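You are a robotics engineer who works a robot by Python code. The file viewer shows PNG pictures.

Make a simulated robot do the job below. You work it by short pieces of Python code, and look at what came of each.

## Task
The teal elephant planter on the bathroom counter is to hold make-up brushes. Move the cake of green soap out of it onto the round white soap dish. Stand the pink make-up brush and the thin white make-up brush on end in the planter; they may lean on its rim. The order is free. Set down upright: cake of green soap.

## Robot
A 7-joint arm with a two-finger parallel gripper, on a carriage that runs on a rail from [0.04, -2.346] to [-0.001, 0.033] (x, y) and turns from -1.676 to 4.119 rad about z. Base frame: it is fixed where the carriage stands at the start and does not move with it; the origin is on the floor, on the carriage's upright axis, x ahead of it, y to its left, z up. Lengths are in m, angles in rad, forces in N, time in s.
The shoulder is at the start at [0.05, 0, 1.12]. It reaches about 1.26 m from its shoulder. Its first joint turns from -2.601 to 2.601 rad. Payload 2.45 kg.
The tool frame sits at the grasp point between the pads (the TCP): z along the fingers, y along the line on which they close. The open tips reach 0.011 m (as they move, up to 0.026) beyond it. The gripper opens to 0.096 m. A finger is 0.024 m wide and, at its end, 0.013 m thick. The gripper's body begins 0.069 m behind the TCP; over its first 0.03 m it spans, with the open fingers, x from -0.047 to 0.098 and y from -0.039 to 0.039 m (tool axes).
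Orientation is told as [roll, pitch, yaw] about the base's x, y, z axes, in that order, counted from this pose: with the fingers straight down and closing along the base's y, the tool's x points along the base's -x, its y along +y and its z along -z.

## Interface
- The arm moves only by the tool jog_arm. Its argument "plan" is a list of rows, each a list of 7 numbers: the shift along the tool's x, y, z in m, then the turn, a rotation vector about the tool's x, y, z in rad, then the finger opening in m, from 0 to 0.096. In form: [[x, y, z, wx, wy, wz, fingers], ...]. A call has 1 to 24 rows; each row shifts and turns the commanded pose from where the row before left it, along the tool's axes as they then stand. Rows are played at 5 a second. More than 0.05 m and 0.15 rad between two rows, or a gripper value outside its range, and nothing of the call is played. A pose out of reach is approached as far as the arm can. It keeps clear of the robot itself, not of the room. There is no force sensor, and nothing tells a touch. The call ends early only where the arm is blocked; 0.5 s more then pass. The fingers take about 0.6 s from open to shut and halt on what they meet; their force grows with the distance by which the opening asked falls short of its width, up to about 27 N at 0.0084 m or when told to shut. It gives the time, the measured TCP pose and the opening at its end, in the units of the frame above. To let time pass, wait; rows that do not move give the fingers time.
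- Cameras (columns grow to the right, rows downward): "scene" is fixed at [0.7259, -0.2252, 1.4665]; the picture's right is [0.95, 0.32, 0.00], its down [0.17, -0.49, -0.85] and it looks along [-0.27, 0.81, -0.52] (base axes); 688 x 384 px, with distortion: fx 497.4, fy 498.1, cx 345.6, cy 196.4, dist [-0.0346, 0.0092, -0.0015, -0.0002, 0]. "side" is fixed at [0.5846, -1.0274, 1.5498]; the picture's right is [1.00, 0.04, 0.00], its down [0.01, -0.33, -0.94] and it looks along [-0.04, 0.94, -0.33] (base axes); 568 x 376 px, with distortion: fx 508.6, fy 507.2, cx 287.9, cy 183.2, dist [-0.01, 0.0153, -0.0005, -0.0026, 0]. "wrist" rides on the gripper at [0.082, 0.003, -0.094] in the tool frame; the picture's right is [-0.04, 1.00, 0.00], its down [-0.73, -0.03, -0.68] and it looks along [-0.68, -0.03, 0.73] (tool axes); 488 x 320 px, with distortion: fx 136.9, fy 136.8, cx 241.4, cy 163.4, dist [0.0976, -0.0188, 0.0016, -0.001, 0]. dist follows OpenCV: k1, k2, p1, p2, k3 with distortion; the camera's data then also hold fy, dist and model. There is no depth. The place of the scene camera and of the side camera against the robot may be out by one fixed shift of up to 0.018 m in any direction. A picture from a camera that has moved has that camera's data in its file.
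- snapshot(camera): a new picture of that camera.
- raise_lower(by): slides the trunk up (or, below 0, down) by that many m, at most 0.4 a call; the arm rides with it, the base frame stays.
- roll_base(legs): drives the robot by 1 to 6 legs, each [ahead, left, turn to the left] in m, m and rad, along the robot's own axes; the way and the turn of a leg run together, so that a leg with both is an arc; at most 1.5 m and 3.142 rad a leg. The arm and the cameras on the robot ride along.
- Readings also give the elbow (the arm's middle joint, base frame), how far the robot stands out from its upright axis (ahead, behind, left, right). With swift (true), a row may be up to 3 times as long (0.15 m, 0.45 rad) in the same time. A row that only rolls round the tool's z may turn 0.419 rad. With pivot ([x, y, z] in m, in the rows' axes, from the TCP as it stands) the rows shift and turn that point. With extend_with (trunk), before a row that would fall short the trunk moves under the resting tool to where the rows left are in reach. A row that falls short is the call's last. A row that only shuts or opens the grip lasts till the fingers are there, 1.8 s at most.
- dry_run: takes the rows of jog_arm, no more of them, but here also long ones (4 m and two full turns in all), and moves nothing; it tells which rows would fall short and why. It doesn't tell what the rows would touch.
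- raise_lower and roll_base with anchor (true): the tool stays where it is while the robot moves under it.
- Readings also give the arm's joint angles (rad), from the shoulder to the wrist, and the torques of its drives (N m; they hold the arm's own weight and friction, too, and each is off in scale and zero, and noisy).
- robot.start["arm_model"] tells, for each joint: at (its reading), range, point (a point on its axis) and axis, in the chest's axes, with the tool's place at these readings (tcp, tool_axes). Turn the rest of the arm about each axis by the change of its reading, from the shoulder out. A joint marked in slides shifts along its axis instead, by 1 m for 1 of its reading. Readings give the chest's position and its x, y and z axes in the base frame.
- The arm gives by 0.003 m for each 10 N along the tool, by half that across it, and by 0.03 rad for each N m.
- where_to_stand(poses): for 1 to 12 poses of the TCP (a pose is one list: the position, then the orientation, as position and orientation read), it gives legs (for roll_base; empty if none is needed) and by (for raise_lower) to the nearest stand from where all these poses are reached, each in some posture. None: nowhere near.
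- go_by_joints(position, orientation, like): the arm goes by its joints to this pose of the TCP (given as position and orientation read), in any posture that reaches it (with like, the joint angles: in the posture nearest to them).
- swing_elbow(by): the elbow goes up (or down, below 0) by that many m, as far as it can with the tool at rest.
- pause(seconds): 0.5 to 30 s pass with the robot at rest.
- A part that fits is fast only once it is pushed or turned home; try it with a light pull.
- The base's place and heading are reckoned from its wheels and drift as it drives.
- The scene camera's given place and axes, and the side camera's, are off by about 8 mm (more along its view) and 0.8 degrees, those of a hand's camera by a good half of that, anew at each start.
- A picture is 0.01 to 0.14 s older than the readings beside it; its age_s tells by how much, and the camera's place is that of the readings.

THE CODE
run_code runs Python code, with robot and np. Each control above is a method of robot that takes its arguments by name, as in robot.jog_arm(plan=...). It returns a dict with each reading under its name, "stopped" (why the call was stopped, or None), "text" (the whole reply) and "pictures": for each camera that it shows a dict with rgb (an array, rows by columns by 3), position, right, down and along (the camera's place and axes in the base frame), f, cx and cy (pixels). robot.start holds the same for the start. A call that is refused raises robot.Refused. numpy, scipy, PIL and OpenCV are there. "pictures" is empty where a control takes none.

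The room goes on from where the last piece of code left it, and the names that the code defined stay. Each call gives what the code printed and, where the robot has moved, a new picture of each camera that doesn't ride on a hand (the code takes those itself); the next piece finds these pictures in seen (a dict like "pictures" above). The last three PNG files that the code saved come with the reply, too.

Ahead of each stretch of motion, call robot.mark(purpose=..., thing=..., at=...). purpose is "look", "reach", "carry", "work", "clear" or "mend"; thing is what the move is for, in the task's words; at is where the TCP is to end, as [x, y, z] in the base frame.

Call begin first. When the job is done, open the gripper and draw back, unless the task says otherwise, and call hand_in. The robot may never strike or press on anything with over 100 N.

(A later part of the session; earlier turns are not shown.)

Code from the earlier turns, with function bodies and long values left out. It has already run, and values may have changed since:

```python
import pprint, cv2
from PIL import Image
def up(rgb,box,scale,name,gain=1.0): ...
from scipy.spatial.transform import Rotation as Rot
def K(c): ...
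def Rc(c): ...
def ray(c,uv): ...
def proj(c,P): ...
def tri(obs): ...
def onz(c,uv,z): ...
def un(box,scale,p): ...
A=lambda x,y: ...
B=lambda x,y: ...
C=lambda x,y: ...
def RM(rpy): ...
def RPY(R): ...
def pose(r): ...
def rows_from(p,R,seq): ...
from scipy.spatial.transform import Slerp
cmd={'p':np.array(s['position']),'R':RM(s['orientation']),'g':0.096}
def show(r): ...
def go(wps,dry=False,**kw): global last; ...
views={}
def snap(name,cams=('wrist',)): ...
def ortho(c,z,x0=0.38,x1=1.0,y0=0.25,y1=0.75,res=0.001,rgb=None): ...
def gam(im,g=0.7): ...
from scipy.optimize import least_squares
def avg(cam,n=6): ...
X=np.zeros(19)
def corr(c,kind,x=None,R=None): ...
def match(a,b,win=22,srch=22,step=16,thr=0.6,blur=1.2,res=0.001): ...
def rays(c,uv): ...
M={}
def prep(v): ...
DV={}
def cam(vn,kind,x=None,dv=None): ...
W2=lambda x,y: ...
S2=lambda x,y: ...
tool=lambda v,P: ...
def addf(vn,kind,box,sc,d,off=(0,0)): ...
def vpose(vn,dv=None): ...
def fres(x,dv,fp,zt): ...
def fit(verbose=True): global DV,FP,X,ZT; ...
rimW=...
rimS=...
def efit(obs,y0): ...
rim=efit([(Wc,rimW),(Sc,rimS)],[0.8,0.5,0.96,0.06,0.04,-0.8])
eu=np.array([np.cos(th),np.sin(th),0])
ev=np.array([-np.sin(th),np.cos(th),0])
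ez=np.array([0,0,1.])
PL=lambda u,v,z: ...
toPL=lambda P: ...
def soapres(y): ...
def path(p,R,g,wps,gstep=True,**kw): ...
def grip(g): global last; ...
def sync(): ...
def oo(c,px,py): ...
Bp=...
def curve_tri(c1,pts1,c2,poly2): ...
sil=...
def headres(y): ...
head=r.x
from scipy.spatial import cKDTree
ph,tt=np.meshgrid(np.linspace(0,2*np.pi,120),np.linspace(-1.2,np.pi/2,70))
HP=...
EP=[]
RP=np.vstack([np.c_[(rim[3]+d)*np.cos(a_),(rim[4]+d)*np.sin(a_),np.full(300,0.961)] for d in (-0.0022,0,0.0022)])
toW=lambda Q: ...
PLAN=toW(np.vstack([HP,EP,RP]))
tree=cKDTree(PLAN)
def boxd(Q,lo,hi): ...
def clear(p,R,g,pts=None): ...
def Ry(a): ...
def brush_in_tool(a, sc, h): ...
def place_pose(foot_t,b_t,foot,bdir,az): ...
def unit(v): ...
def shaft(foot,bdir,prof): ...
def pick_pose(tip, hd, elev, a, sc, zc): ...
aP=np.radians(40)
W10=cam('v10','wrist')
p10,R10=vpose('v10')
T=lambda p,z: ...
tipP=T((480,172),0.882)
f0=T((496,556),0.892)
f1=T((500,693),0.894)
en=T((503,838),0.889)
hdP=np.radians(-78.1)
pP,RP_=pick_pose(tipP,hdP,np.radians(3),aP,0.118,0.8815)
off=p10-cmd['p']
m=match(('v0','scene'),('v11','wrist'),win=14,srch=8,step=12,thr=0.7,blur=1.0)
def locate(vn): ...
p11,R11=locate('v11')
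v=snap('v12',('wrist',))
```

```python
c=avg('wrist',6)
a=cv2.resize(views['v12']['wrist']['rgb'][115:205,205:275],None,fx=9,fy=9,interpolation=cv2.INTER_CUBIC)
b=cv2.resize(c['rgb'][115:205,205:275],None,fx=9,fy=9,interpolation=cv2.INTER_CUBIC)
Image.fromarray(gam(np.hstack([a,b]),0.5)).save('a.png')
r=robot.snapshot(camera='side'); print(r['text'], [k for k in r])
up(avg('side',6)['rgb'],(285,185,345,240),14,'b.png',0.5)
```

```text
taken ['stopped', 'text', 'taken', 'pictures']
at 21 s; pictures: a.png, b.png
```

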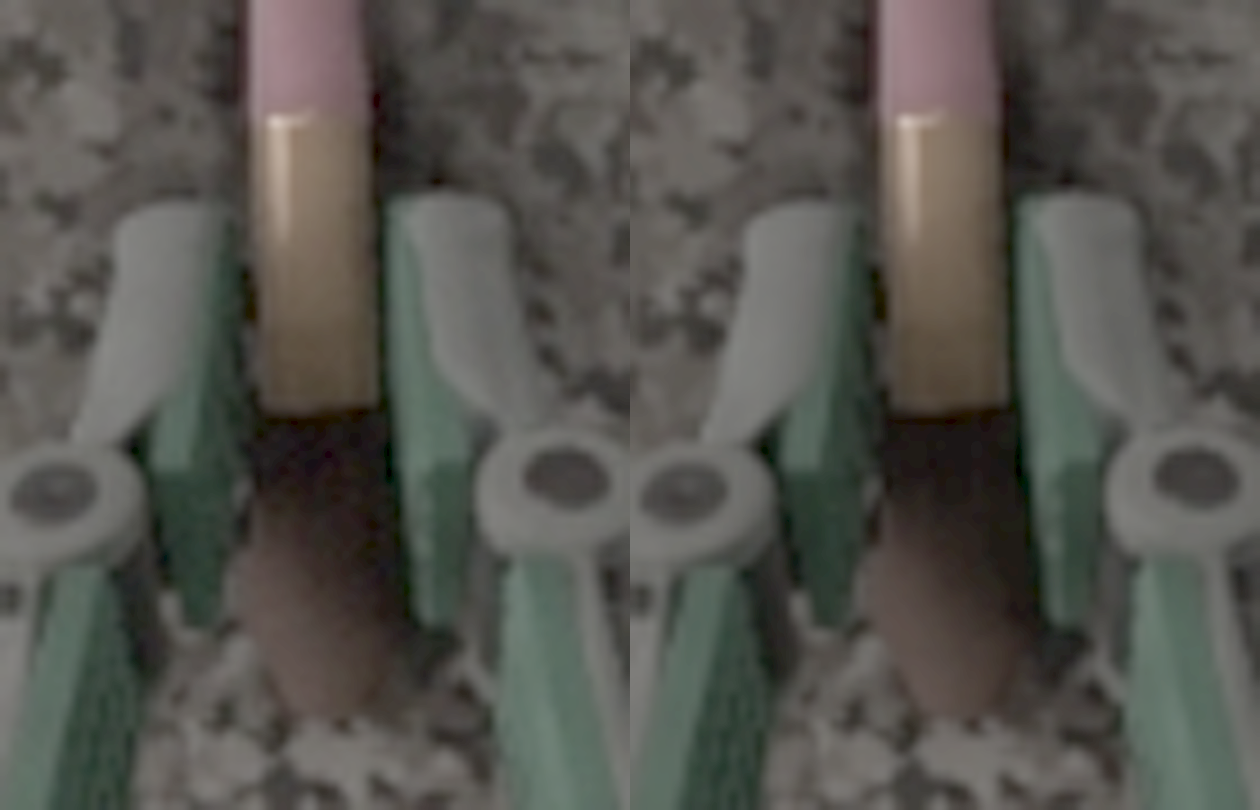

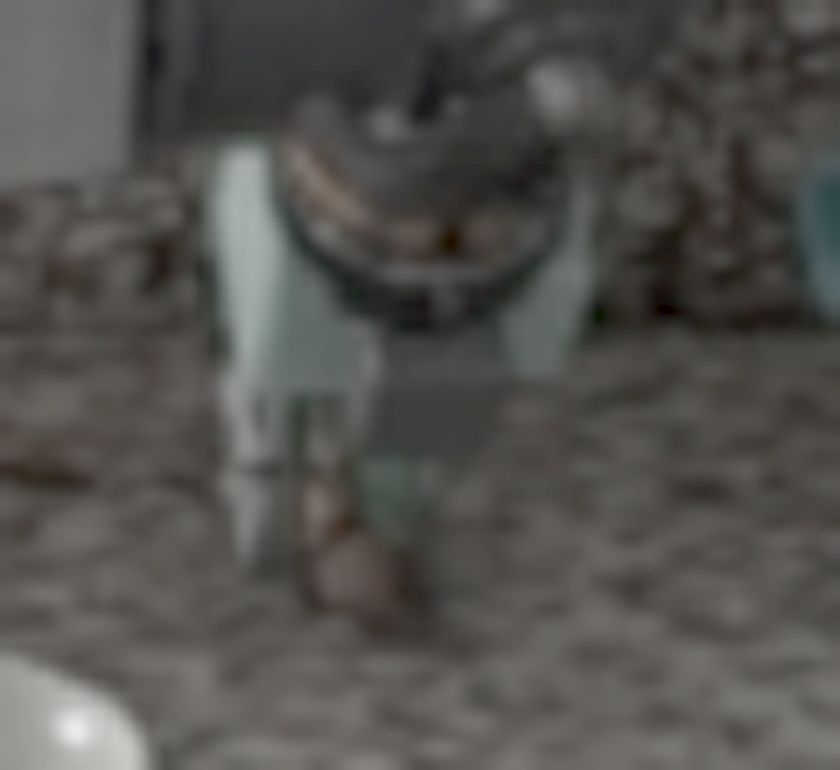

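```python
views['v12']['wrist']['rgb']=c['rgb']
robot.mark(purpose='carry',thing='pink make-up brush',at=[0.765,0.555,1.03])
R_lift=cmd['R'].copy()
go([(cmd['p']+np.array([0.002,-0.004,0.05]),R_lift,0.004)],n=4)
v=snap('v13',('wrist','scene','side')); prep(v)
a=cv2.resize(views['v12']['wrist']['rgb'][25:215,195:285],None,fx=5.5,fy=5.5,interpolation=cv2.INTER_CUBIC)
b=cv2.resize(v['wrist']['rgb'][25:215,195:285],None,fx=5.5,fy=5.5,interpolation=cv2.INTER_CUBIC)
Image.fromarray(gam(np.hstack([a,b]),0.6)).save('a.png')
```

```text
{'stopped': None, 'time': 22.3, 'position': [0.5905, 0.5058, 0.9579], 'orientation': [-0.002, 0.644, -1.37], 'finger_gap': 0.0191, 'joint angles': [-0.59, 1.588, 0.112, 0.112, 0.606, -1.356, 1.895], 'joint torques': [0.07, 23.86, 2.02, 0.51, 0.88, 0.24, -0.38], 'chest position': [-0.0003, 0.0007, 1.1192]}
err [-0.0006 -0.002  -0.0031] [-0.0021  0.0012 -0.0027]
at 22 s; pictures: scene, side, a.png
```

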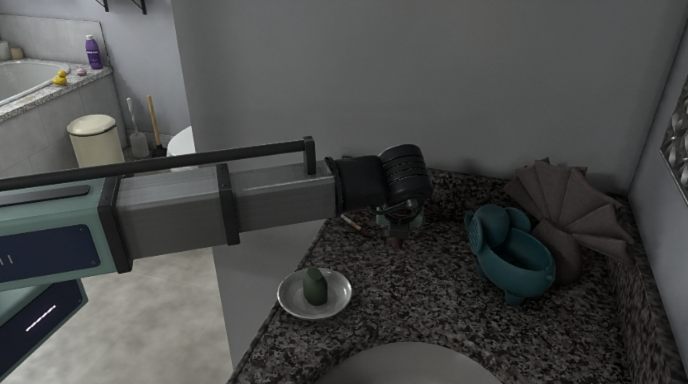

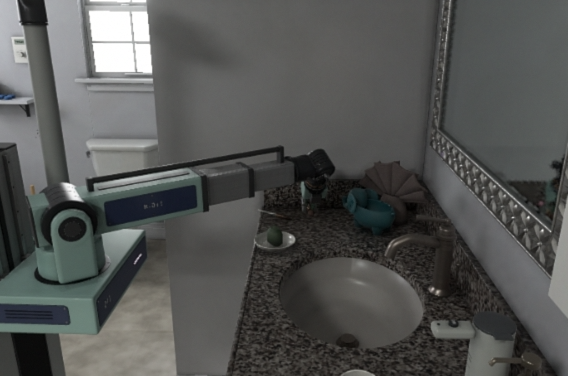

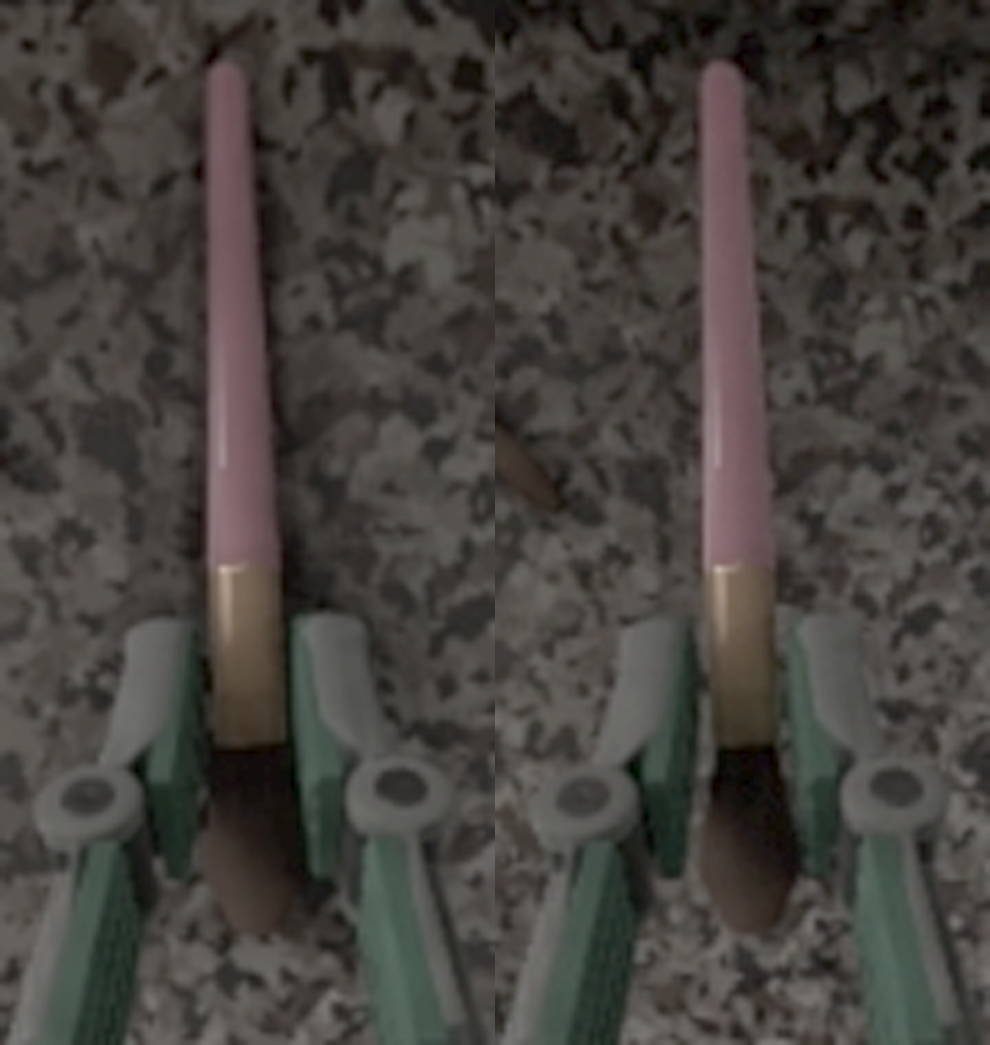

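```python
cS=cam('v6','scene'); W11=cam('v11','wrist')
o=[(W10,un((140,20),5,(480,180))),(W11,un((170,30),5,(332,42))),(cS,Bp['p tip'][0][1]),(cam('v0','wrist'),Bp['p tip'][1][1])]
print(tri(o))
tipc=tri(o)[0]
o=[(W10,un((140,20),5,(503,835))),(W11,un((170,30),5,(362,822))),(cam('v1','wrist'),Bp['p end'][0][1]),(cS,Bp['p end'][1][1])]
print(tri(o)); endc=tri(o)[0]
bw=unit(endc-tipc); ftP=R11.T@(tipc-0.002*bw-p11); btP=R11.T@bw; print(ftP,btP)
DV['v13']=np.zeros(6); W13=cam('v13','wrist'); p13,R13=vpose('v13')
print('pred px',proj(W13,[p13+R13@ftP,p13+R13@(ftP+0.162*btP)]),un((195,25),5.5,(722-495,60)),un((195,25),5.5,(750-495,932)))
def onplane_y0(c,uv,p,R):
    o,d=ray(c,uv); o=R.T@(o-p); d=R.T@d; return o,d
# lateral position from the picture
for uv,q in ((un((195,25),5.5,(722-495,60)),ftP),(un((195,25),5.5,(750-495,932)),ftP+0.162*btP)):
    o,d=onplane_y0(W13,uv,p13,R13); print((o+d*((q-o)@d)).round(4),q.round(4))
```

```text
(array([0.5666, 0.6297, 0.8856]), [0.0004, 0.0006, 0.001, 0.0005])
(array([0.5987, 0.4741, 0.8914]), [0.0007, 0.0006, 0.0008, 0.0001])
[8.40264373e-02 7.47966833e-05 9.42496519e-02] [-0.77564077  0.0008788  -0.63117401]
pred px [[235.97750883  34.80572045]
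 [241.53630096 194.75145517]] (235.86363636363637, 35.5) (240.95454545454544, 194.04545454545453)
[ 0.0836 -0.0001  0.0942] [0.084  0.0001 0.0942]
[-0.0412 -0.0004 -0.0074] [-0.0416  0.0002 -0.008 ]
at 22 s; pictures: none, as the robot has not moved
```

```python
def aim(foot,sg,r,gap=0.001):
    # lean so that the shaft lies `gap` off both the head and the rim
    th_=cKDTree(toW(HP)); tr_=cKDTree(toW(RP)); ss=np.linspace(0.03,0.10,141)
    def res(y):
        bd=unit(PL(y[0],y[1],0.961)-foot); Q=foot+ss[:,None]*bd
        return [th_.query(Q)[0].min()-r-gap,tr_.query(Q)[0].min()-r-gap]
    y=least_squares(res,[-0.038,sg*0.025],diff_step=0.02).x; bd=unit(PL(y[0],y[1],0.961)-foot)
    print('notch',y.round(4),'lean',np.degrees(np.arccos(bd[2])).round(1),'dir',np.degrees(np.arctan2(bd@ev,bd@eu)).round(0)); return bd
footP=PL(-0.027,0.022,0.908); bdP=aim(footP,1,0.007)
for az in (15,25,35,45): 
    p,R=place_pose(ftP,btP,footP,bdP,np.radians(az)); print(az,p.round(4),clear(p,R,0.032))
pF,RF=place_pose(ftP,btP,footP,bdP,np.radians(28))
def ik(p,R):
    wc=p-0.2166*R[:,2]; d=unit(wc-np.array([0.05,0,1.12])); return wc.round(3),np.degrees(np.arccos(d@R[:,2])).round(0)
sl=Slerp([0,1],Rot.from_matrix([cmd['R'],RF])); print(np.linalg.norm(Rot.from_matrix(cmd['R'].T@RF).as_rotvec()))
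hov=PL(-0.021,0.019,0.985)-RF@ftP
wps=[(np.array([0.605,0.515,1.035]),sl(0.22).as_matrix(),0.004),(np.array([0.67,0.535,1.125]),sl(0.62).as_matrix(),0.004),(hov+np.array([-0.025,-0.004,0.04]),sl(0.95).as_matrix(),0.004),(hov,RF,0.004)]
seq=path(cmd['p'],cmd['R'],0.004,wps,vmax=0.035,wmax=0.135)
for p,R,g in seq:
    Q=p+(ftP+np.linspace(0,0.16,30)[:,None]*btP)@R.T
    print(p.round(3),'foot',Q[0].round(3),'d',tree.query(Q)[0].min().round(3),ik(p,R),'cam',(p+R@np.array([0.098,0,-0.1])).round(3))
go(wps,dry=True,vmax=0.035,wmax=0.135)
```

```text
notch [-0.037   0.0254] lean 11.3 dir 161.0
15 [0.7638 0.5565 1.0297] (np.float64(0.0098), np.float64(0.0631))
25 [0.765  0.5533 1.0304] (np.float64(0.0115), np.float64(0.0627))
35 [0.7667 0.5504 1.031 ] (np.float64(0.0094), np.float64(0.0628))
45 [0.7689 0.5479 1.0317] (np.float64(0.0088), np.float64(0.0635))
2.3636766033544325
[0.592 0.508 0.969] foot [0.563 0.628 0.941] d 0.119 (array([0.617, 0.385, 1.146]), np.float64(79.0)) cam [0.583 0.529 1.108]
[0.594 0.51  0.986] foot [0.559 0.626 0.951] d 0.117 (array([0.615, 0.395, 1.168]), np.float64(81.0)) cam [0.574 0.535 1.122]
[0.597 0.511 1.005] foot [0.556 0.622 0.961] d 0.113 (array([0.612, 0.408, 1.195]), np.float64(83.0)) cam [0.564 0.541 1.138]
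[0.602 0.513 1.023] foot [0.555 0.618 0.97 ] d 0.108 (array([0.609, 0.421, 1.219]), np.float64(84.0)) cam [0.554 0.546 1.151]
[0.606 0.516 1.039] foot [0.556 0.613 0.977] d 0.105 (array([0.605, 0.434, 1.239]), np.float64(85.0)) cam [0.546 0.55  1.16 ]
[0.613 0.518 1.054] foot [0.559 0.608 0.983] d 0.105 (array([0.601, 0.446, 1.258]), np.float64(86.0)) cam [0.539 0.552 1.169]
[0.62  0.521 1.07 ] foot [0.566 0.602 0.989] d 0.107 (array([0.597, 0.458, 1.275]), np.float64(86.0)) cam [0.535 0.554 1.175]
[0.629 0.524 1.084] foot [0.575 0.596 0.995] d 0.109 (array([0.594, 0.469, 1.291]), np.float64(86.0)) cam [0.532 0.554 1.181]
[0.639 0.528 1.097] foot [0.587 0.59  1.001] d 0.109 (array([0.591, 0.479, 1.303]), np.float64(86.0)) cam [0.532 0.553 1.184]
[0.65  0.531 1.109] foot [0.601 0.583 1.005] d 0.107 (array([0.589, 0.487, 1.312]), np.float64(85.0)) cam [0.534 0.55  1.185]
[0.66  0.533 1.119] foot [0.616 0.576 1.008] d 0.1 (array([0.586, 0.494, 1.318]), np.float64(83.0)) cam [0.537 0.546 1.184]
[0.671 0.535 1.126] foot [0.633 0.569 1.01 ] d 0.088 (array([0.583, 0.499, 1.32 ]), np.float64(81.0)) cam [0.542 0.54  1.179]
[0.682 0.537 1.131] foot [0.651 0.561 1.011] d 0.073 (array([0.581, 0.502, 1.32 ]), np.float64(78.0)) cam [0.548 0.532 1.174]
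[0.693 0.538 1.137] foot [0.671 0.554 1.013] d 0.056 (array([0.579, 0.503, 1.318]), np.float64(75.0)) cam [0.557 0.523 1.168]
[0.704 0.538 1.141] foot [0.692 0.547 1.016] d 0.04 (array([0.579, 0.502, 1.314]), np.float64(72.0)) cam [0.568 0.513 1.163]
[0.717 0.539 1.145] foot [0.714 0.541 1.018] d 0.031 (array([0.581, 0.5  , 1.309]), np.float64(68.0)) cam [0.582 0.503 1.156]
[0.73  0.541 1.147] foot [0.739 0.536 1.021] d 0.03 (array([0.585, 0.497, 1.301]), np.float64(64.0)) cam [0.599 0.493 1.15 ]
[0.745 0.542 1.146] foot [0.764 0.533 1.022] d 0.032 (array([0.591, 0.494, 1.291]), np.float64(60.0)) cam [0.618 0.484 1.141]
[0.76  0.545 1.123] foot [0.784 0.533 0.999] d 0.022 (array([0.602, 0.492, 1.262]), np.float64(55.0)) cam [0.636 0.48  1.114]
[0.767 0.546 1.108] foot [0.795 0.533 0.985] d 0.023 (array([0.608, 0.492, 1.244]), np.float64(53.0)) cam [0.645 0.479 1.097]
20 0.027767790013485734 0.13196124109619453
every row is in reach
at 22 s; pictures: scene, side
```

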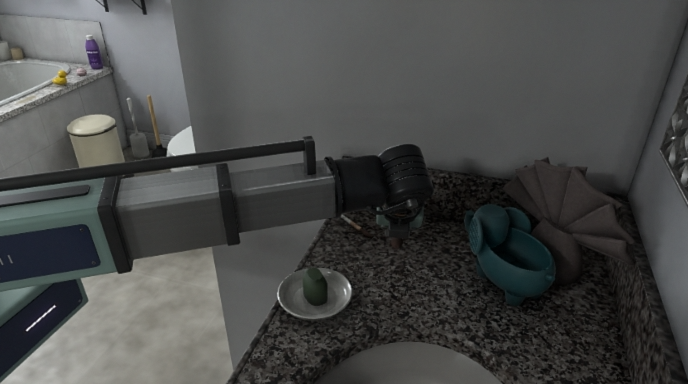

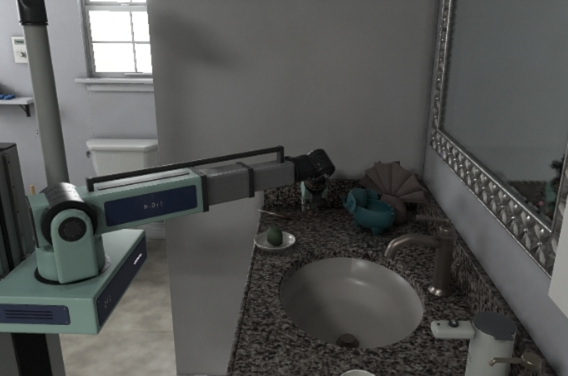

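```python
robot.mark(purpose='carry',thing='pink make-up brush',at=pF.round(4).tolist())
go(wps,vmax=0.035,wmax=0.135)
v=snap('v14',('wrist','scene','side')); v['wrist']=avg('wrist',4); v['scene']=avg('scene',4); prep(v)
up(v['wrist']['rgb'],(150,0,340,210),5,'a.png',0.55)
up(v['scene']['rgb'],(440,110,580,300),5.5,'b.png',0.6)
```

```text
{'stopped': None, 'time': 26.8, 'position': [0.7672, 0.5429, 1.1084], 'orientation': [-0.298, -0.853, 0.713], 'finger_gap': 0.0191, 'joint angles': [-0.721, 1.737, 0.147, 0.147, -0.382, -0.922, 0.243], 'joint torques': [0.29, 25.88, 8.39, 5.24, -0.27, 1.14, -0.34], 'chest position': [-0.0003, 0.0007, 1.1192]}
err [-0.0001 -0.0031  0.0008] [ 0.0016 -0.0004 -0.0021]
at 27 s; pictures: scene, side, a.png, b.png
```

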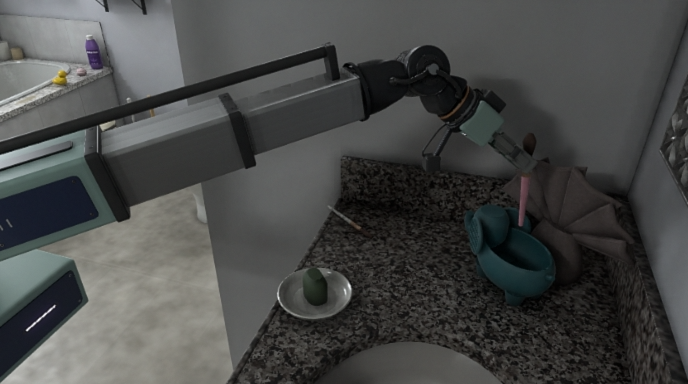

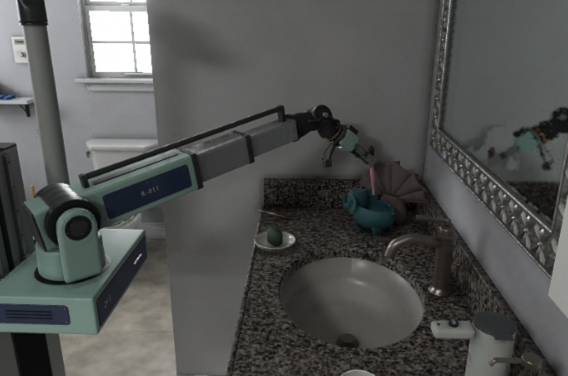

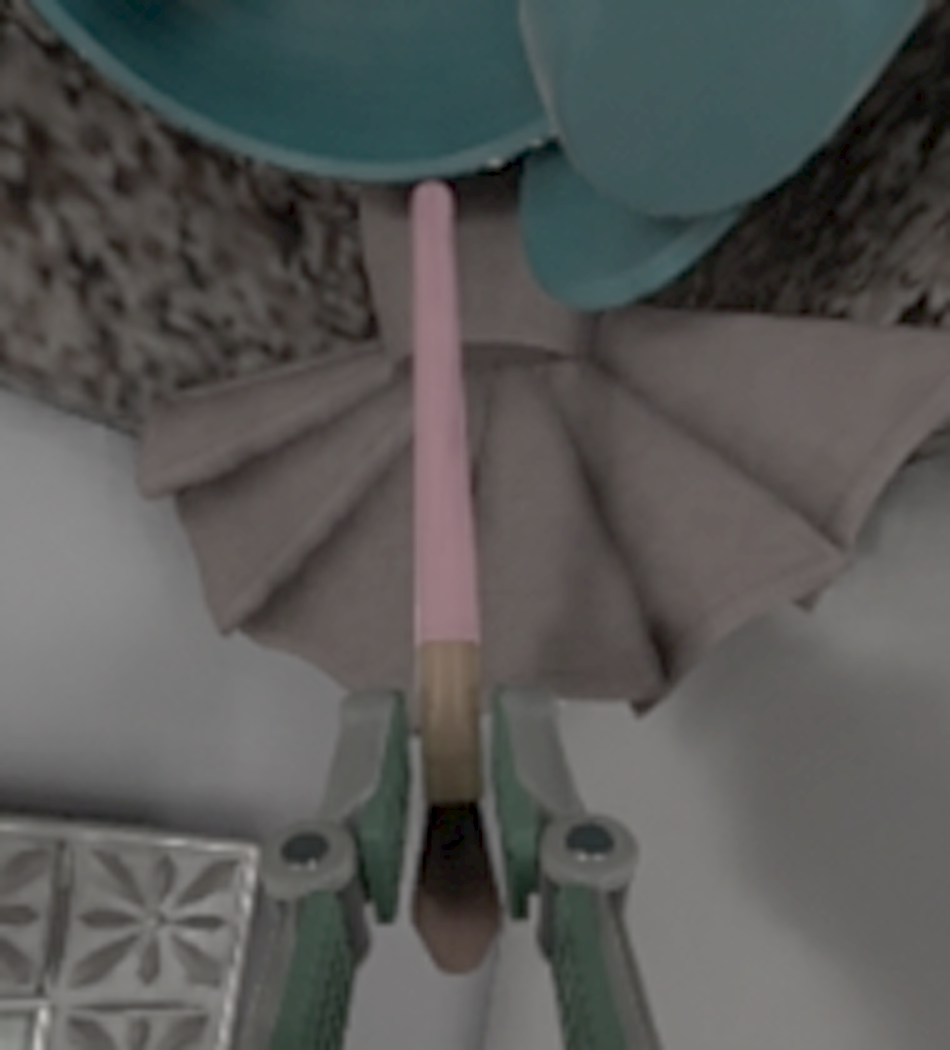

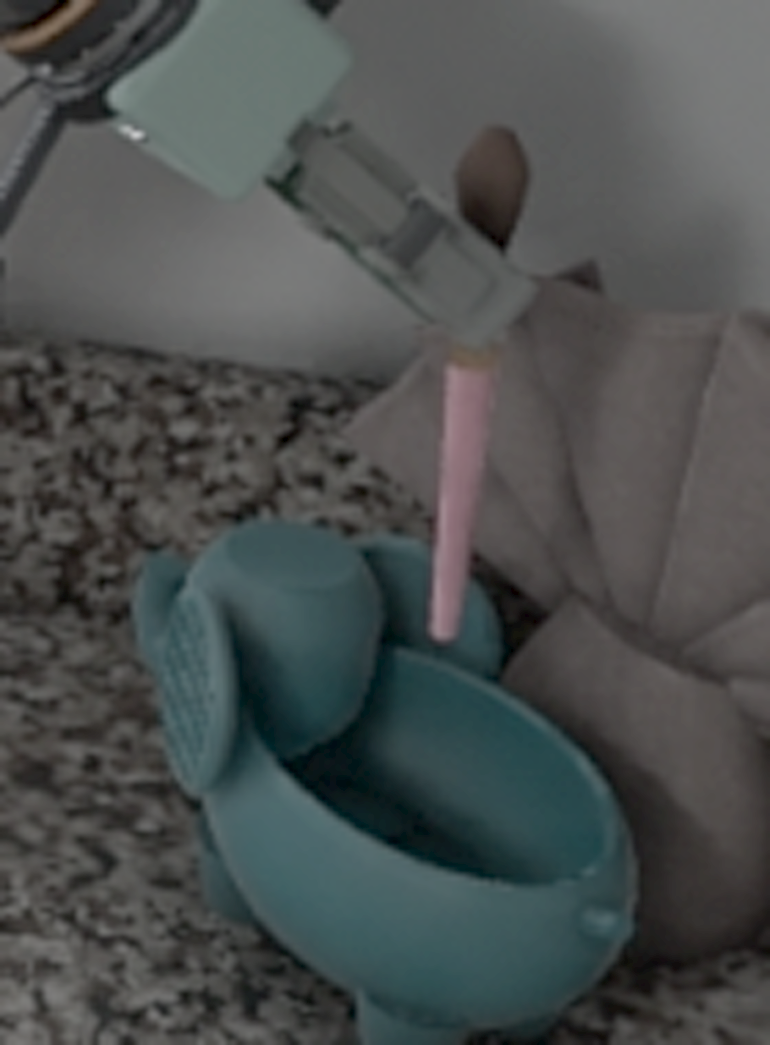

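```python
m=match(('v0','scene'),('v14','wrist'),win=14,srch=8,step=12,thr=0.65,blur=1.5); print(len(m),np.median([x[5:] for x in m],0)); M[('v0','scene'),('v14','wrist')]=m
p14,R14=locate('v14'); W14=cam('v14','wrist'); S14=cam('v14','scene'); print('off',p14-cmd['p'],Rot.from_matrix(R14@cmd['R'].T).as_rotvec())
f,e=tri([(W14,un((150,0),5,(433,190))),(S14,un((440,110),5.5,(444,635)))]); print(toPL(f),e,'pred',toPL(p14+R14@(ftP+0.001*btP)))
t,e=tri([(W14,un((150,0),5,(458,968))),(S14,un((440,110),5.5,(497,133)))]); print(toPL(t),e,'pred',toPL(p14+R14@(ftP+0.16*btP)))
def overlay(c,box,sc,sets,name,g=0.55):
    x0,y0,x1,y1=box; im=gam(cv2.resize(c['rgb'][y0:y1,x0:x1],None,fx=sc,fy=sc,interpolation=cv2.INTER_CUBIC),g).copy()
    for P,col in sets:
        for uv in proj(c,P):
            q=((uv-[x0,y0]+.5)*sc-.5)
            if np.abs(q).max()<5000: cv2.circle(im,tuple(int(round(x)) for x in q),1,col,-1)
    Image.fromarray(im).save(name)
a_=np.linspace(0,2*np.pi,80); rimW_=toW(np.c_[rim[3]*np.cos(a_),rim[4]*np.sin(a_),np.full(80,0.961)]); flatW=toW(np.c_[head[0]+0.0213*np.cos(a_),0.0211*np.sin(a_),np.full(80,0.991)])
overlay(W14,(130,0,370,110),5,[(rimW_,(255,0,0)),(flatW,(255,255,0)),(p14+(ftP+np.linspace(0,0.16,30)[:,None]*btP)@R14.T,(0,0,255))],'a.png')
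```

```text
1 [3.4476233 4.7728415]
located [-0.0014 -0.0018 -0.0032 -0.0012  0.0006  0.0003] 0.12071443076655389
off [-0.00113382 -0.00372419 -0.00236834] [ 0.00067474  0.00020479 -0.0016241 ]
[-0.0194  0.0178  0.9862] [0.0022, 0.0022] pred [-0.0193  0.0157  0.9836]
[-0.0486  0.0272  1.1412] [0.001, 0.001] pred [-0.0486  0.0256  1.1395]
at 27 s; pictures: a.png
```

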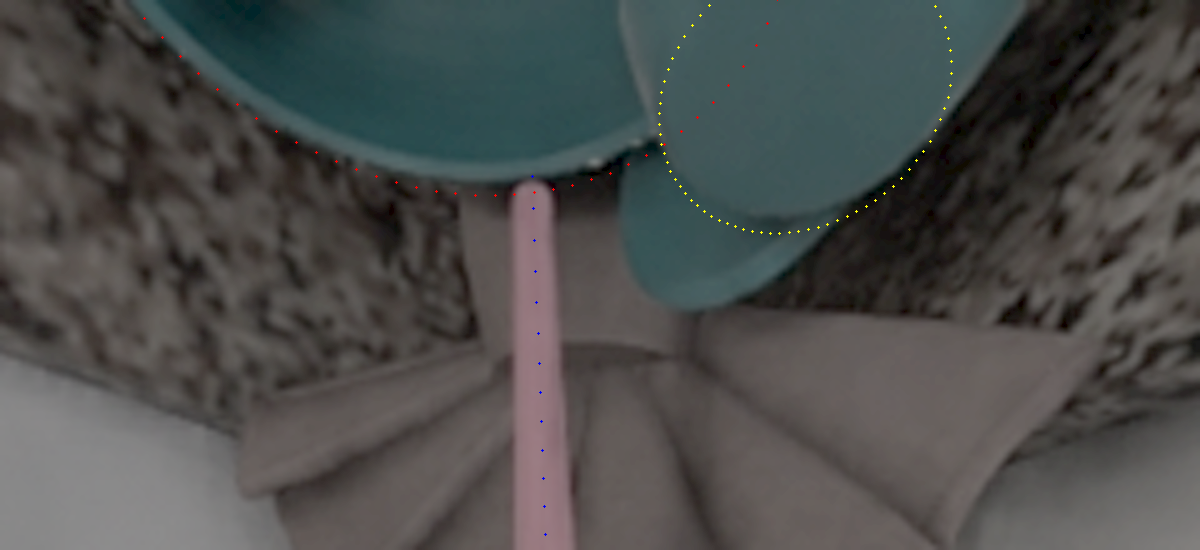

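```python
del M[('v0','scene'),('v14','wrist')]; DV['v14']=np.zeros(6)
Wc=cam('v2','wrist');Sc=cam('v2','scene');W6=cam('v6','wrist');S6=cam('v6','scene');W3=cam('v3','wrist');W4=cam('v4','wrist');W14=cam('v14','wrist')
rim14=[un((130,0),5,p) for p in [(150,12),(200,65),(280,118),(380,158),(480,172),(560,165),(640,138)]]
print(rim.round(4)); r2=efit([(Wc,rimW),(Sc,rimS)],rim); r3=efit([(Wc,rimW),(Sc,rimS),(W14,rim14)],rim)
rim=r3; O=rim[:2].copy(); th=rim[5]; eu=np.array([np.cos(th),np.sin(th),0]); ev=np.array([-np.sin(th),np.cos(th),0])
sil=[(c,s_[1]) for c,s_ in zip((W6,W3,W4,S6),sil)]
r=least_squares(headres,head,x_scale=0.01); head=r.x; print(head.round(4),np.abs(r.fun).max())
p14,R14=vpose('v14'); print('off',p14-cmd['p'])
f,e=tri([(W14,un((150,0),5,(433,190))),(S14,un((440,110),5.5,(444,635)))]); print(toPL(f),e,'pred',toPL(p14+R14@(ftP+0.001*btP)))
t,e=tri([(W14,un((150,0),5,(458,968))),(S14,un((440,110),5.5,(497,133)))]); print(toPL(t),e,'pred',toPL(p14+R14@(ftP+0.16*btP)))
print('top',tri([(Wc,un((140,0),5.5,(560,250))),(Sc,un((420,100),5,(362,548)))]))
def model(zt=0.992):
    global HP,RP,PLAN,tree
    HP=np.c_[head[0]+head[3]*(np.cos(tt)*np.cos(ph)).ravel(),head[1]+head[4]*(np.cos(tt)*np.sin(ph)).ravel(),np.minimum(head[2]+head[5]*np.sin(tt).ravel(),zt)]
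    a_=np.linspace(0,2*np.pi,300); RP=np.vstack([np.c_[(rim[3]+d)*np.cos(a_),(rim[4]+d)*np.sin(a_),np.full(300,rim[2])] for d in (-0.0022,0,0.0022)])
    PLAN=toW(np.vstack([HP,np.array(EP)+[0,0,0.001],RP])); tree=cKDTree(PLAN)
model()
rimW_=toW(np.c_[rim[3]*np.cos(a_),rim[4]*np.sin(a_),np.full(80,rim[2])]); flatW=toW(np.c_[head[0]+0.0213*np.cos(a_),0.0211*np.sin(a_),np.full(80,0.992)])
bw_=p14+(ftP+np.linspace(0,0.16,30)[:,None]*btP)@R14.T
overlay(W14,(130,0,370,110),5,[(rimW_,(255,0,0)),(flatW,(255,255,0)),(bw_,(0,0,255))],'a.png')
overlay(S14,(450,120,570,290),6,[(rimW_,(255,0,0)),(flatW,(255,255,0)),(bw_,(0,0,255))],'b.png')
```

```text
[ 0.795   0.5049  0.9611  0.0637  0.0457 -0.8291]
[ 0.7951  0.5052  0.962   0.0636  0.0457 -0.8286] 0.0024
[ 0.795   0.5052  0.962   0.0639  0.0455 -0.8274] 0.0025
[-0.0691 -0.      0.9602  0.033   0.0327  0.0425] 0.0011964634455268377
off [ 0.0002293  -0.00192888  0.00082541]
[-0.0194  0.0191  0.9875] [0.0002, 0.0002] pred [-0.0194  0.0179  0.9868]
[-0.0486  0.0264  1.1425] [0.0003, 0.0003] pred [-0.0487  0.0277  1.1428]
top (array([0.7458, 0.5605, 0.9921]), [0.0006, 0.0006])
at 27 s; pictures: a.png, b.png
```

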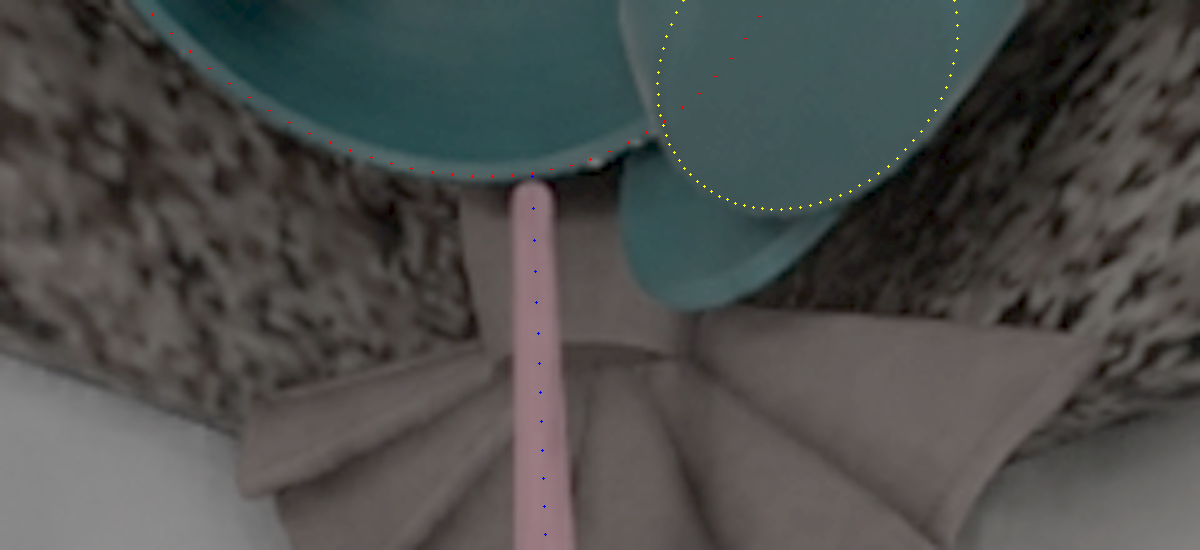

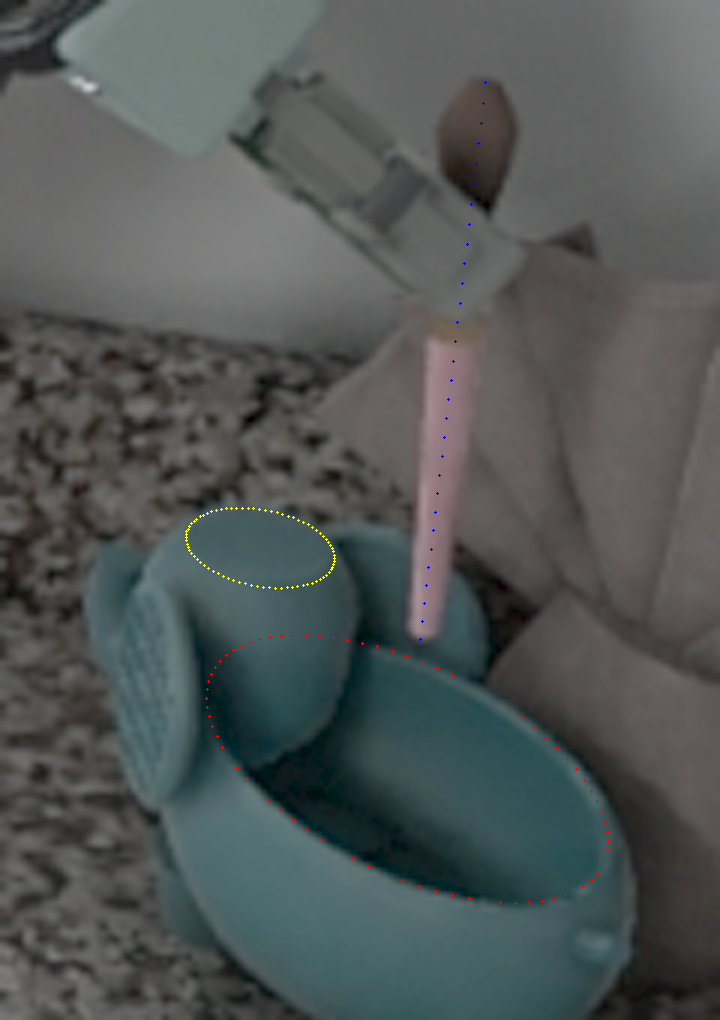

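```python
off=np.array([0.0007,-0.0015,0.0005])
footP=PL(-0.0265,0.0215,0.9105); bdP=aim(footP,1,0.007,0.001)
pF,RF=place_pose(ftP,btP,footP,bdP,np.radians(28)); print(pF,clear(pF,RF,0.02),clear(pF-[0,0,0.004],RF,0.032))
mid=pF+0.03*ez+0.003*eu-0.0015*ev
go([(mid-off,RF,0.004),(pF-off,RF,0.004)],vmax=0.017)
v=snap('v15',('wrist','scene','side')); v['wrist']=avg('wrist',4); v['scene']=avg('scene',4); prep(v)
p15,R15=vpose('v15'); print(p15-pF)
bw_=p15+(ftP+np.linspace(0,0.16,30)[:,None]*btP)@R15.T
overlay(cam('v15','wrist'),(160,10,330,210),5,[(rimW_,(255,0,0)),(bw_,(0,0,255))],'a.png')
overlay(cam('v15','scene'),(460,150,570,290),7,[(bw_,(0,0,255))],'b.png',0.45)
```

```text
notch [-0.0367  0.0253] lean 12.2 dir 160.0
[0.76523476 0.55409922 1.03281412] (np.float64(0.0119), np.float64(0.0644)) (np.float64(0.0086), np.float64(0.0606))
{'stopped': None, 'time': 28.7, 'position': [0.7646, 0.5548, 1.0324], 'orientation': [-0.317, -0.839, 0.728], 'finger_gap': 0.0191, 'joint angles': [-0.737, 1.639, 0.145, 0.145, -0.436, -0.852, 0.304], 'joint torques': [-0.85, 26.07, 5.15, 2.65, -0.17, 1.13, -0.24], 'chest position': [-0.0003, 0.0006, 1.1192]}
err [ 0.0001 -0.0008  0.0001] [-0.0006  0.0023  0.0002]
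[-0.00019277  0.00145562 -0.00033623]
at 29 s; pictures: scene, side, a.png, b.png
```

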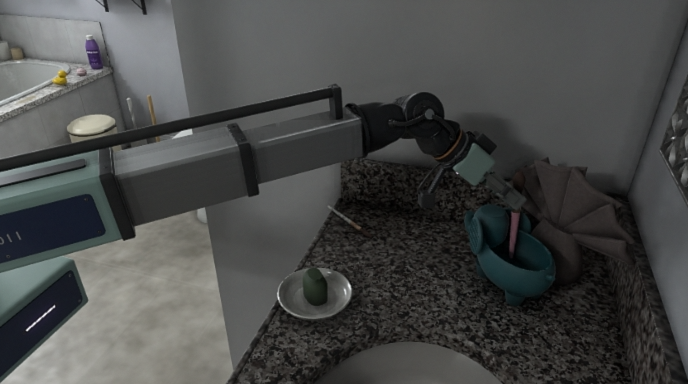

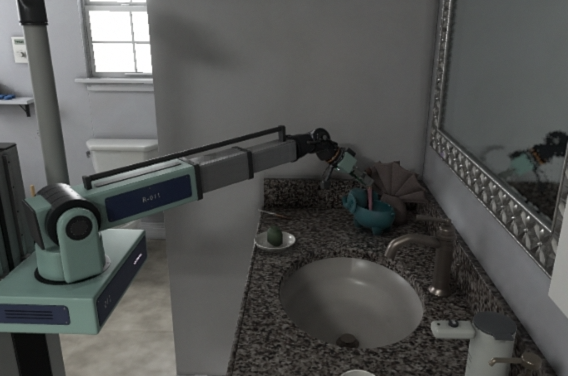

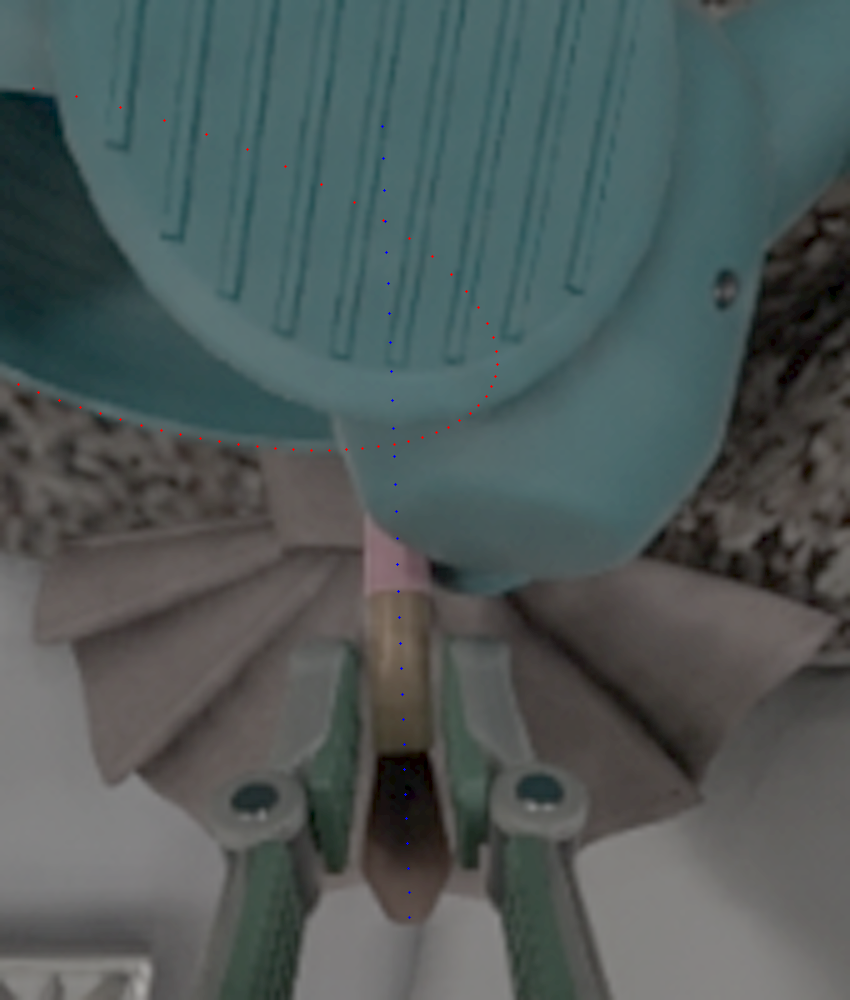

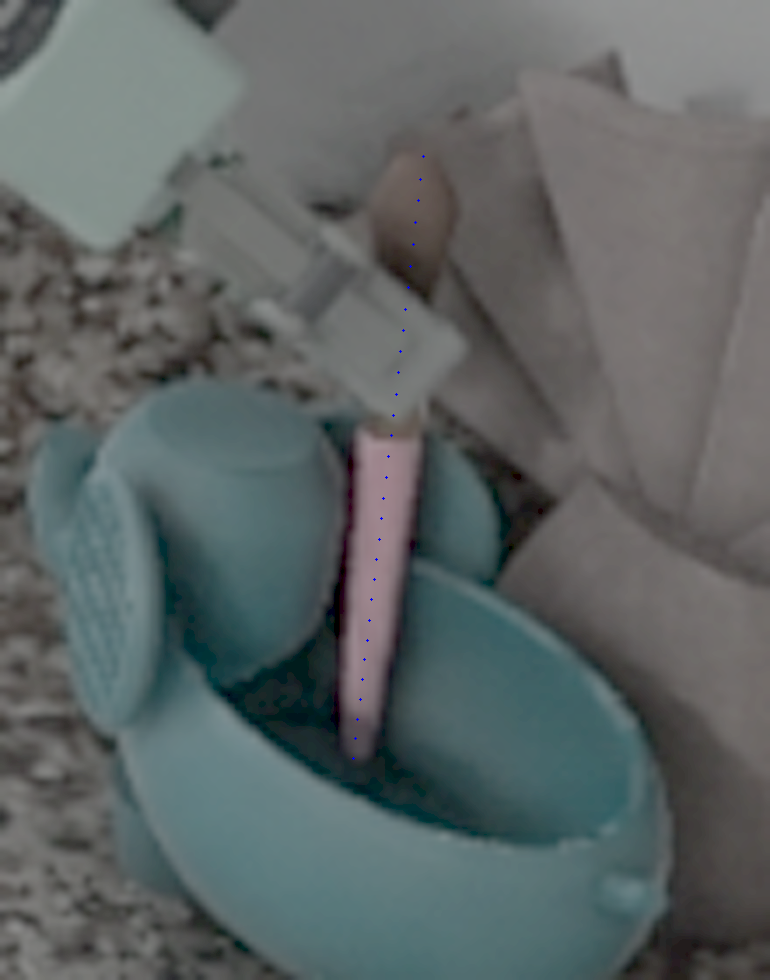

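```python
def shift(a,b,box):
    x0,y0,x1,y1=box; f=lambda c:cv2.GaussianBlur(c['rgb'][y0:y1,x0:x1].astype(np.float32)@np.array([-1,.5,.5],np.float32),(0,0),0.8)
    w=np.eye(2,3,dtype=np.float32); cv2.findTransformECC(f(a),f(b),w,cv2.MOTION_TRANSLATION); return w[:,2].round(2)
print('planter shift',shift(views['v6']['scene'],views['v15']['scene'],(520,268,562,308)),shift(views['v6']['scene'],views['v15']['scene'],(458,225,490,275)),shift(views['v6']['scene'],views['v0']['scene'],(520,268,562,308)))
go([(cmd['p']-0.0035*ez+0.0005*eu,RF,0.004)],n=2)
v=snap('v16',('wrist','scene')); v['wrist']=avg('wrist',4); v['scene']=avg('scene',4); prep(v)
p16,R16=vpose('v16'); print(toPL(p16+R16@ftP))
a=cv2.resize(views['v15']['wrist']['rgb'][100:205,205:280],None,fx=8,fy=8,interpolation=cv2.INTER_CUBIC)
b=cv2.resize(v['wrist']['rgb'][100:205,205:280],None,fx=8,fy=8,interpolation=cv2.INTER_CUBIC)
Image.fromarray(gam(np.hstack([a,b]),0.6)).save('a.png')
a=cv2.resize(views['v15']['scene']['rgb'][165:275,485:545],None,fx=9,fy=9,interpolation=cv2.INTER_CUBIC)
b=cv2.resize(v['scene']['rgb'][165:275,485:545],None,fx=9,fy=9,interpolation=cv2.INTER_CUBIC)
Image.fromarray(gam(np.hstack([a,b]),0.45)).save('b.png')
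```

```text
planter shift [ 0.01 -0.11] [-0.04  0.24] [0.05 0.18]
{'stopped': None, 'time': 29.4, 'position': [0.765, 0.5529, 1.0306], 'orientation': [-0.315, -0.842, 0.73], 'finger_gap': 0.0191, 'joint angles': [-0.733, 1.634, 0.145, 0.145, -0.435, -0.845, 0.304], 'joint torques': [-0.11, 23.79, 5.76, 2.72, -0.19, 1.02, -0.28], 'chest position': [-0.0006, 0.0005, 1.1192]}
err [ 0.0001 -0.0023  0.0018] [0.0024 0.001  0.0037]
[-0.0263  0.0207  0.9081]
at 29 s; pictures: scene, side, a.png, b.png
```

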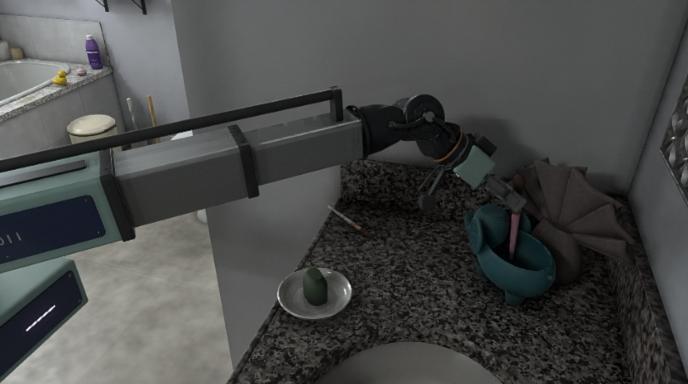

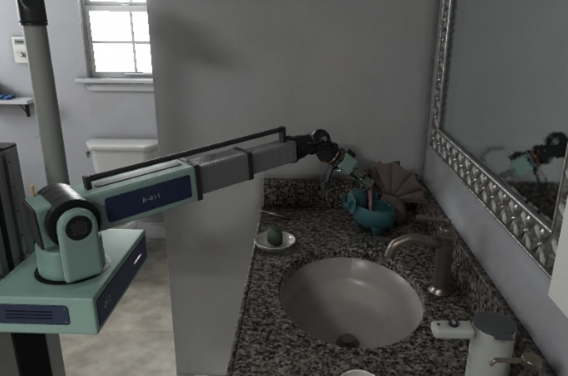

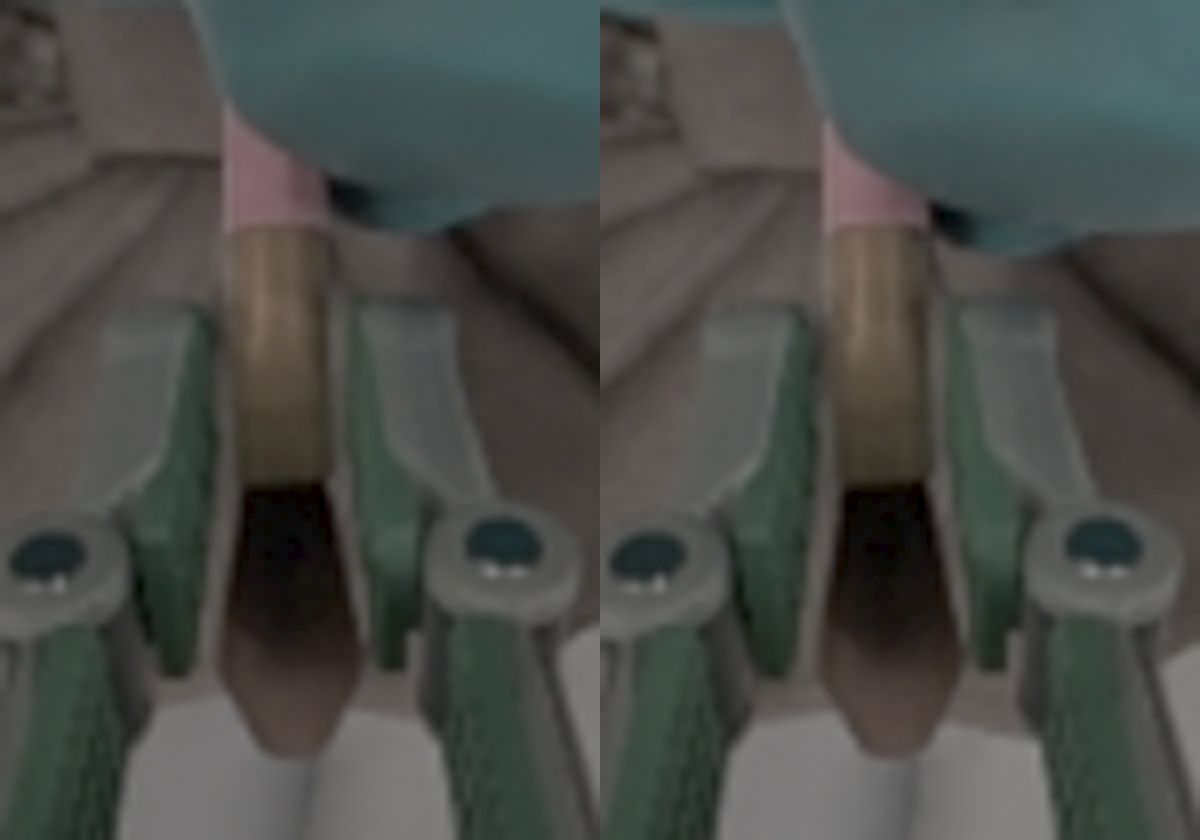

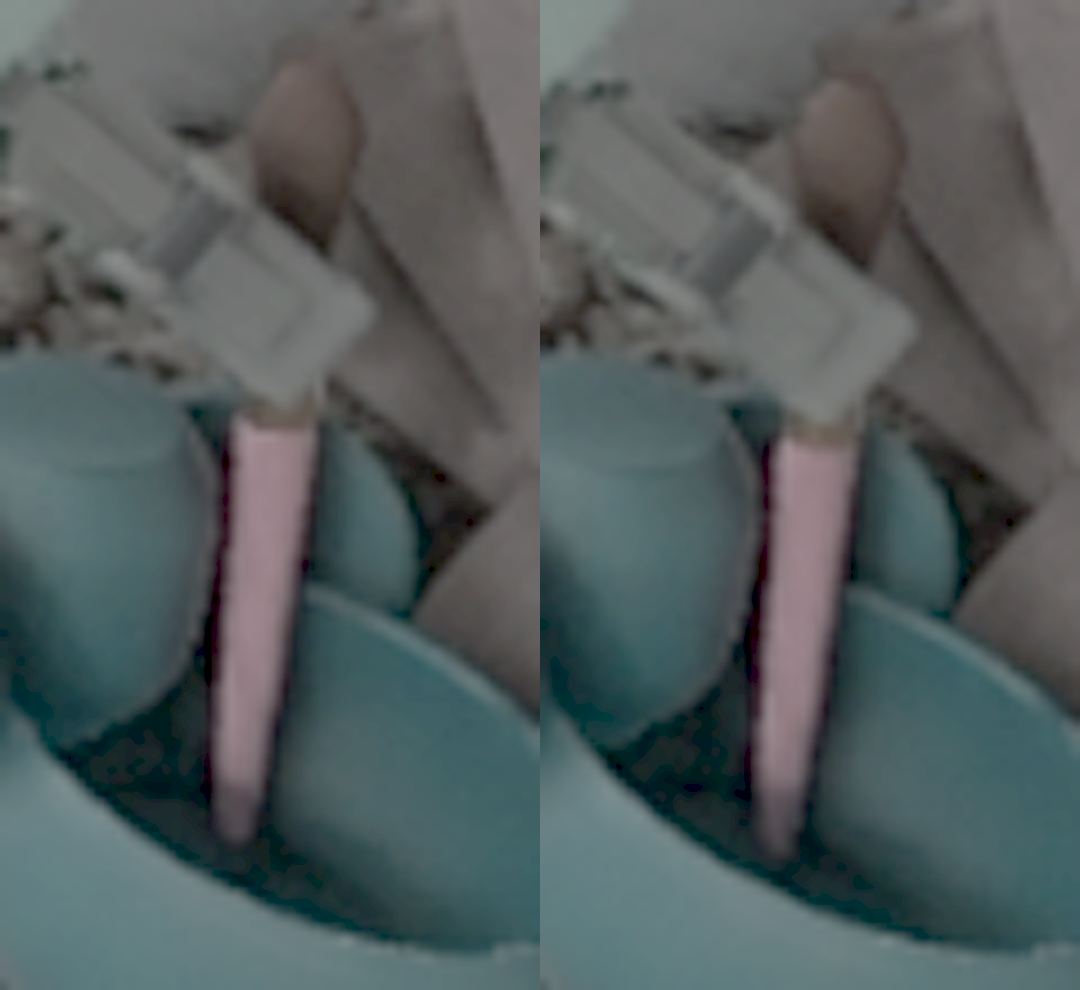

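```python
robot.mark(purpose='clear',thing='pink make-up brush',at=(cmd['p']-0.07*RF[:,2]).round(4).tolist())
grip(0.033)
v=snap('v17',('wrist','scene')); v['wrist']=avg('wrist',4); v['scene']=avg('scene',4); prep(v)
a=cv2.resize(views['v16']['wrist']['rgb'][100:205,205:280],None,fx=8,fy=8,interpolation=cv2.INTER_CUBIC)
b=cv2.resize(v['wrist']['rgb'][100:205,205:280],None,fx=8,fy=8,interpolation=cv2.INTER_CUBIC)
Image.fromarray(gam(np.hstack([a,b]),0.6)).save('a.png')
a=cv2.resize(views['v16']['scene']['rgb'][165:275,485:545],None,fx=9,fy=9,interpolation=cv2.INTER_CUBIC)
b=cv2.resize(v['scene']['rgb'][165:275,485:545],None,fx=9,fy=9,interpolation=cv2.INTER_CUBIC)
Image.fromarray(gam(np.hstack([a,b]),0.45)).save('b.png')
```

```text
{'stopped': None, 'time': 30.2, 'position': [0.7666, 0.5526, 1.0289], 'orientation': [-0.317, -0.842, 0.73], 'finger_gap': 0.033, 'joint angles': [-0.733, 1.632, 0.145, 0.145, -0.436, -0.843, 0.304], 'joint torques': [0.55, 26.58, 3.54, 2.34, -0.45, 1.03, -0.33], 'chest position': [-0.0003, 0.0007, 1.1192]}
at 30 s; pictures: scene, side, a.png, b.png
```

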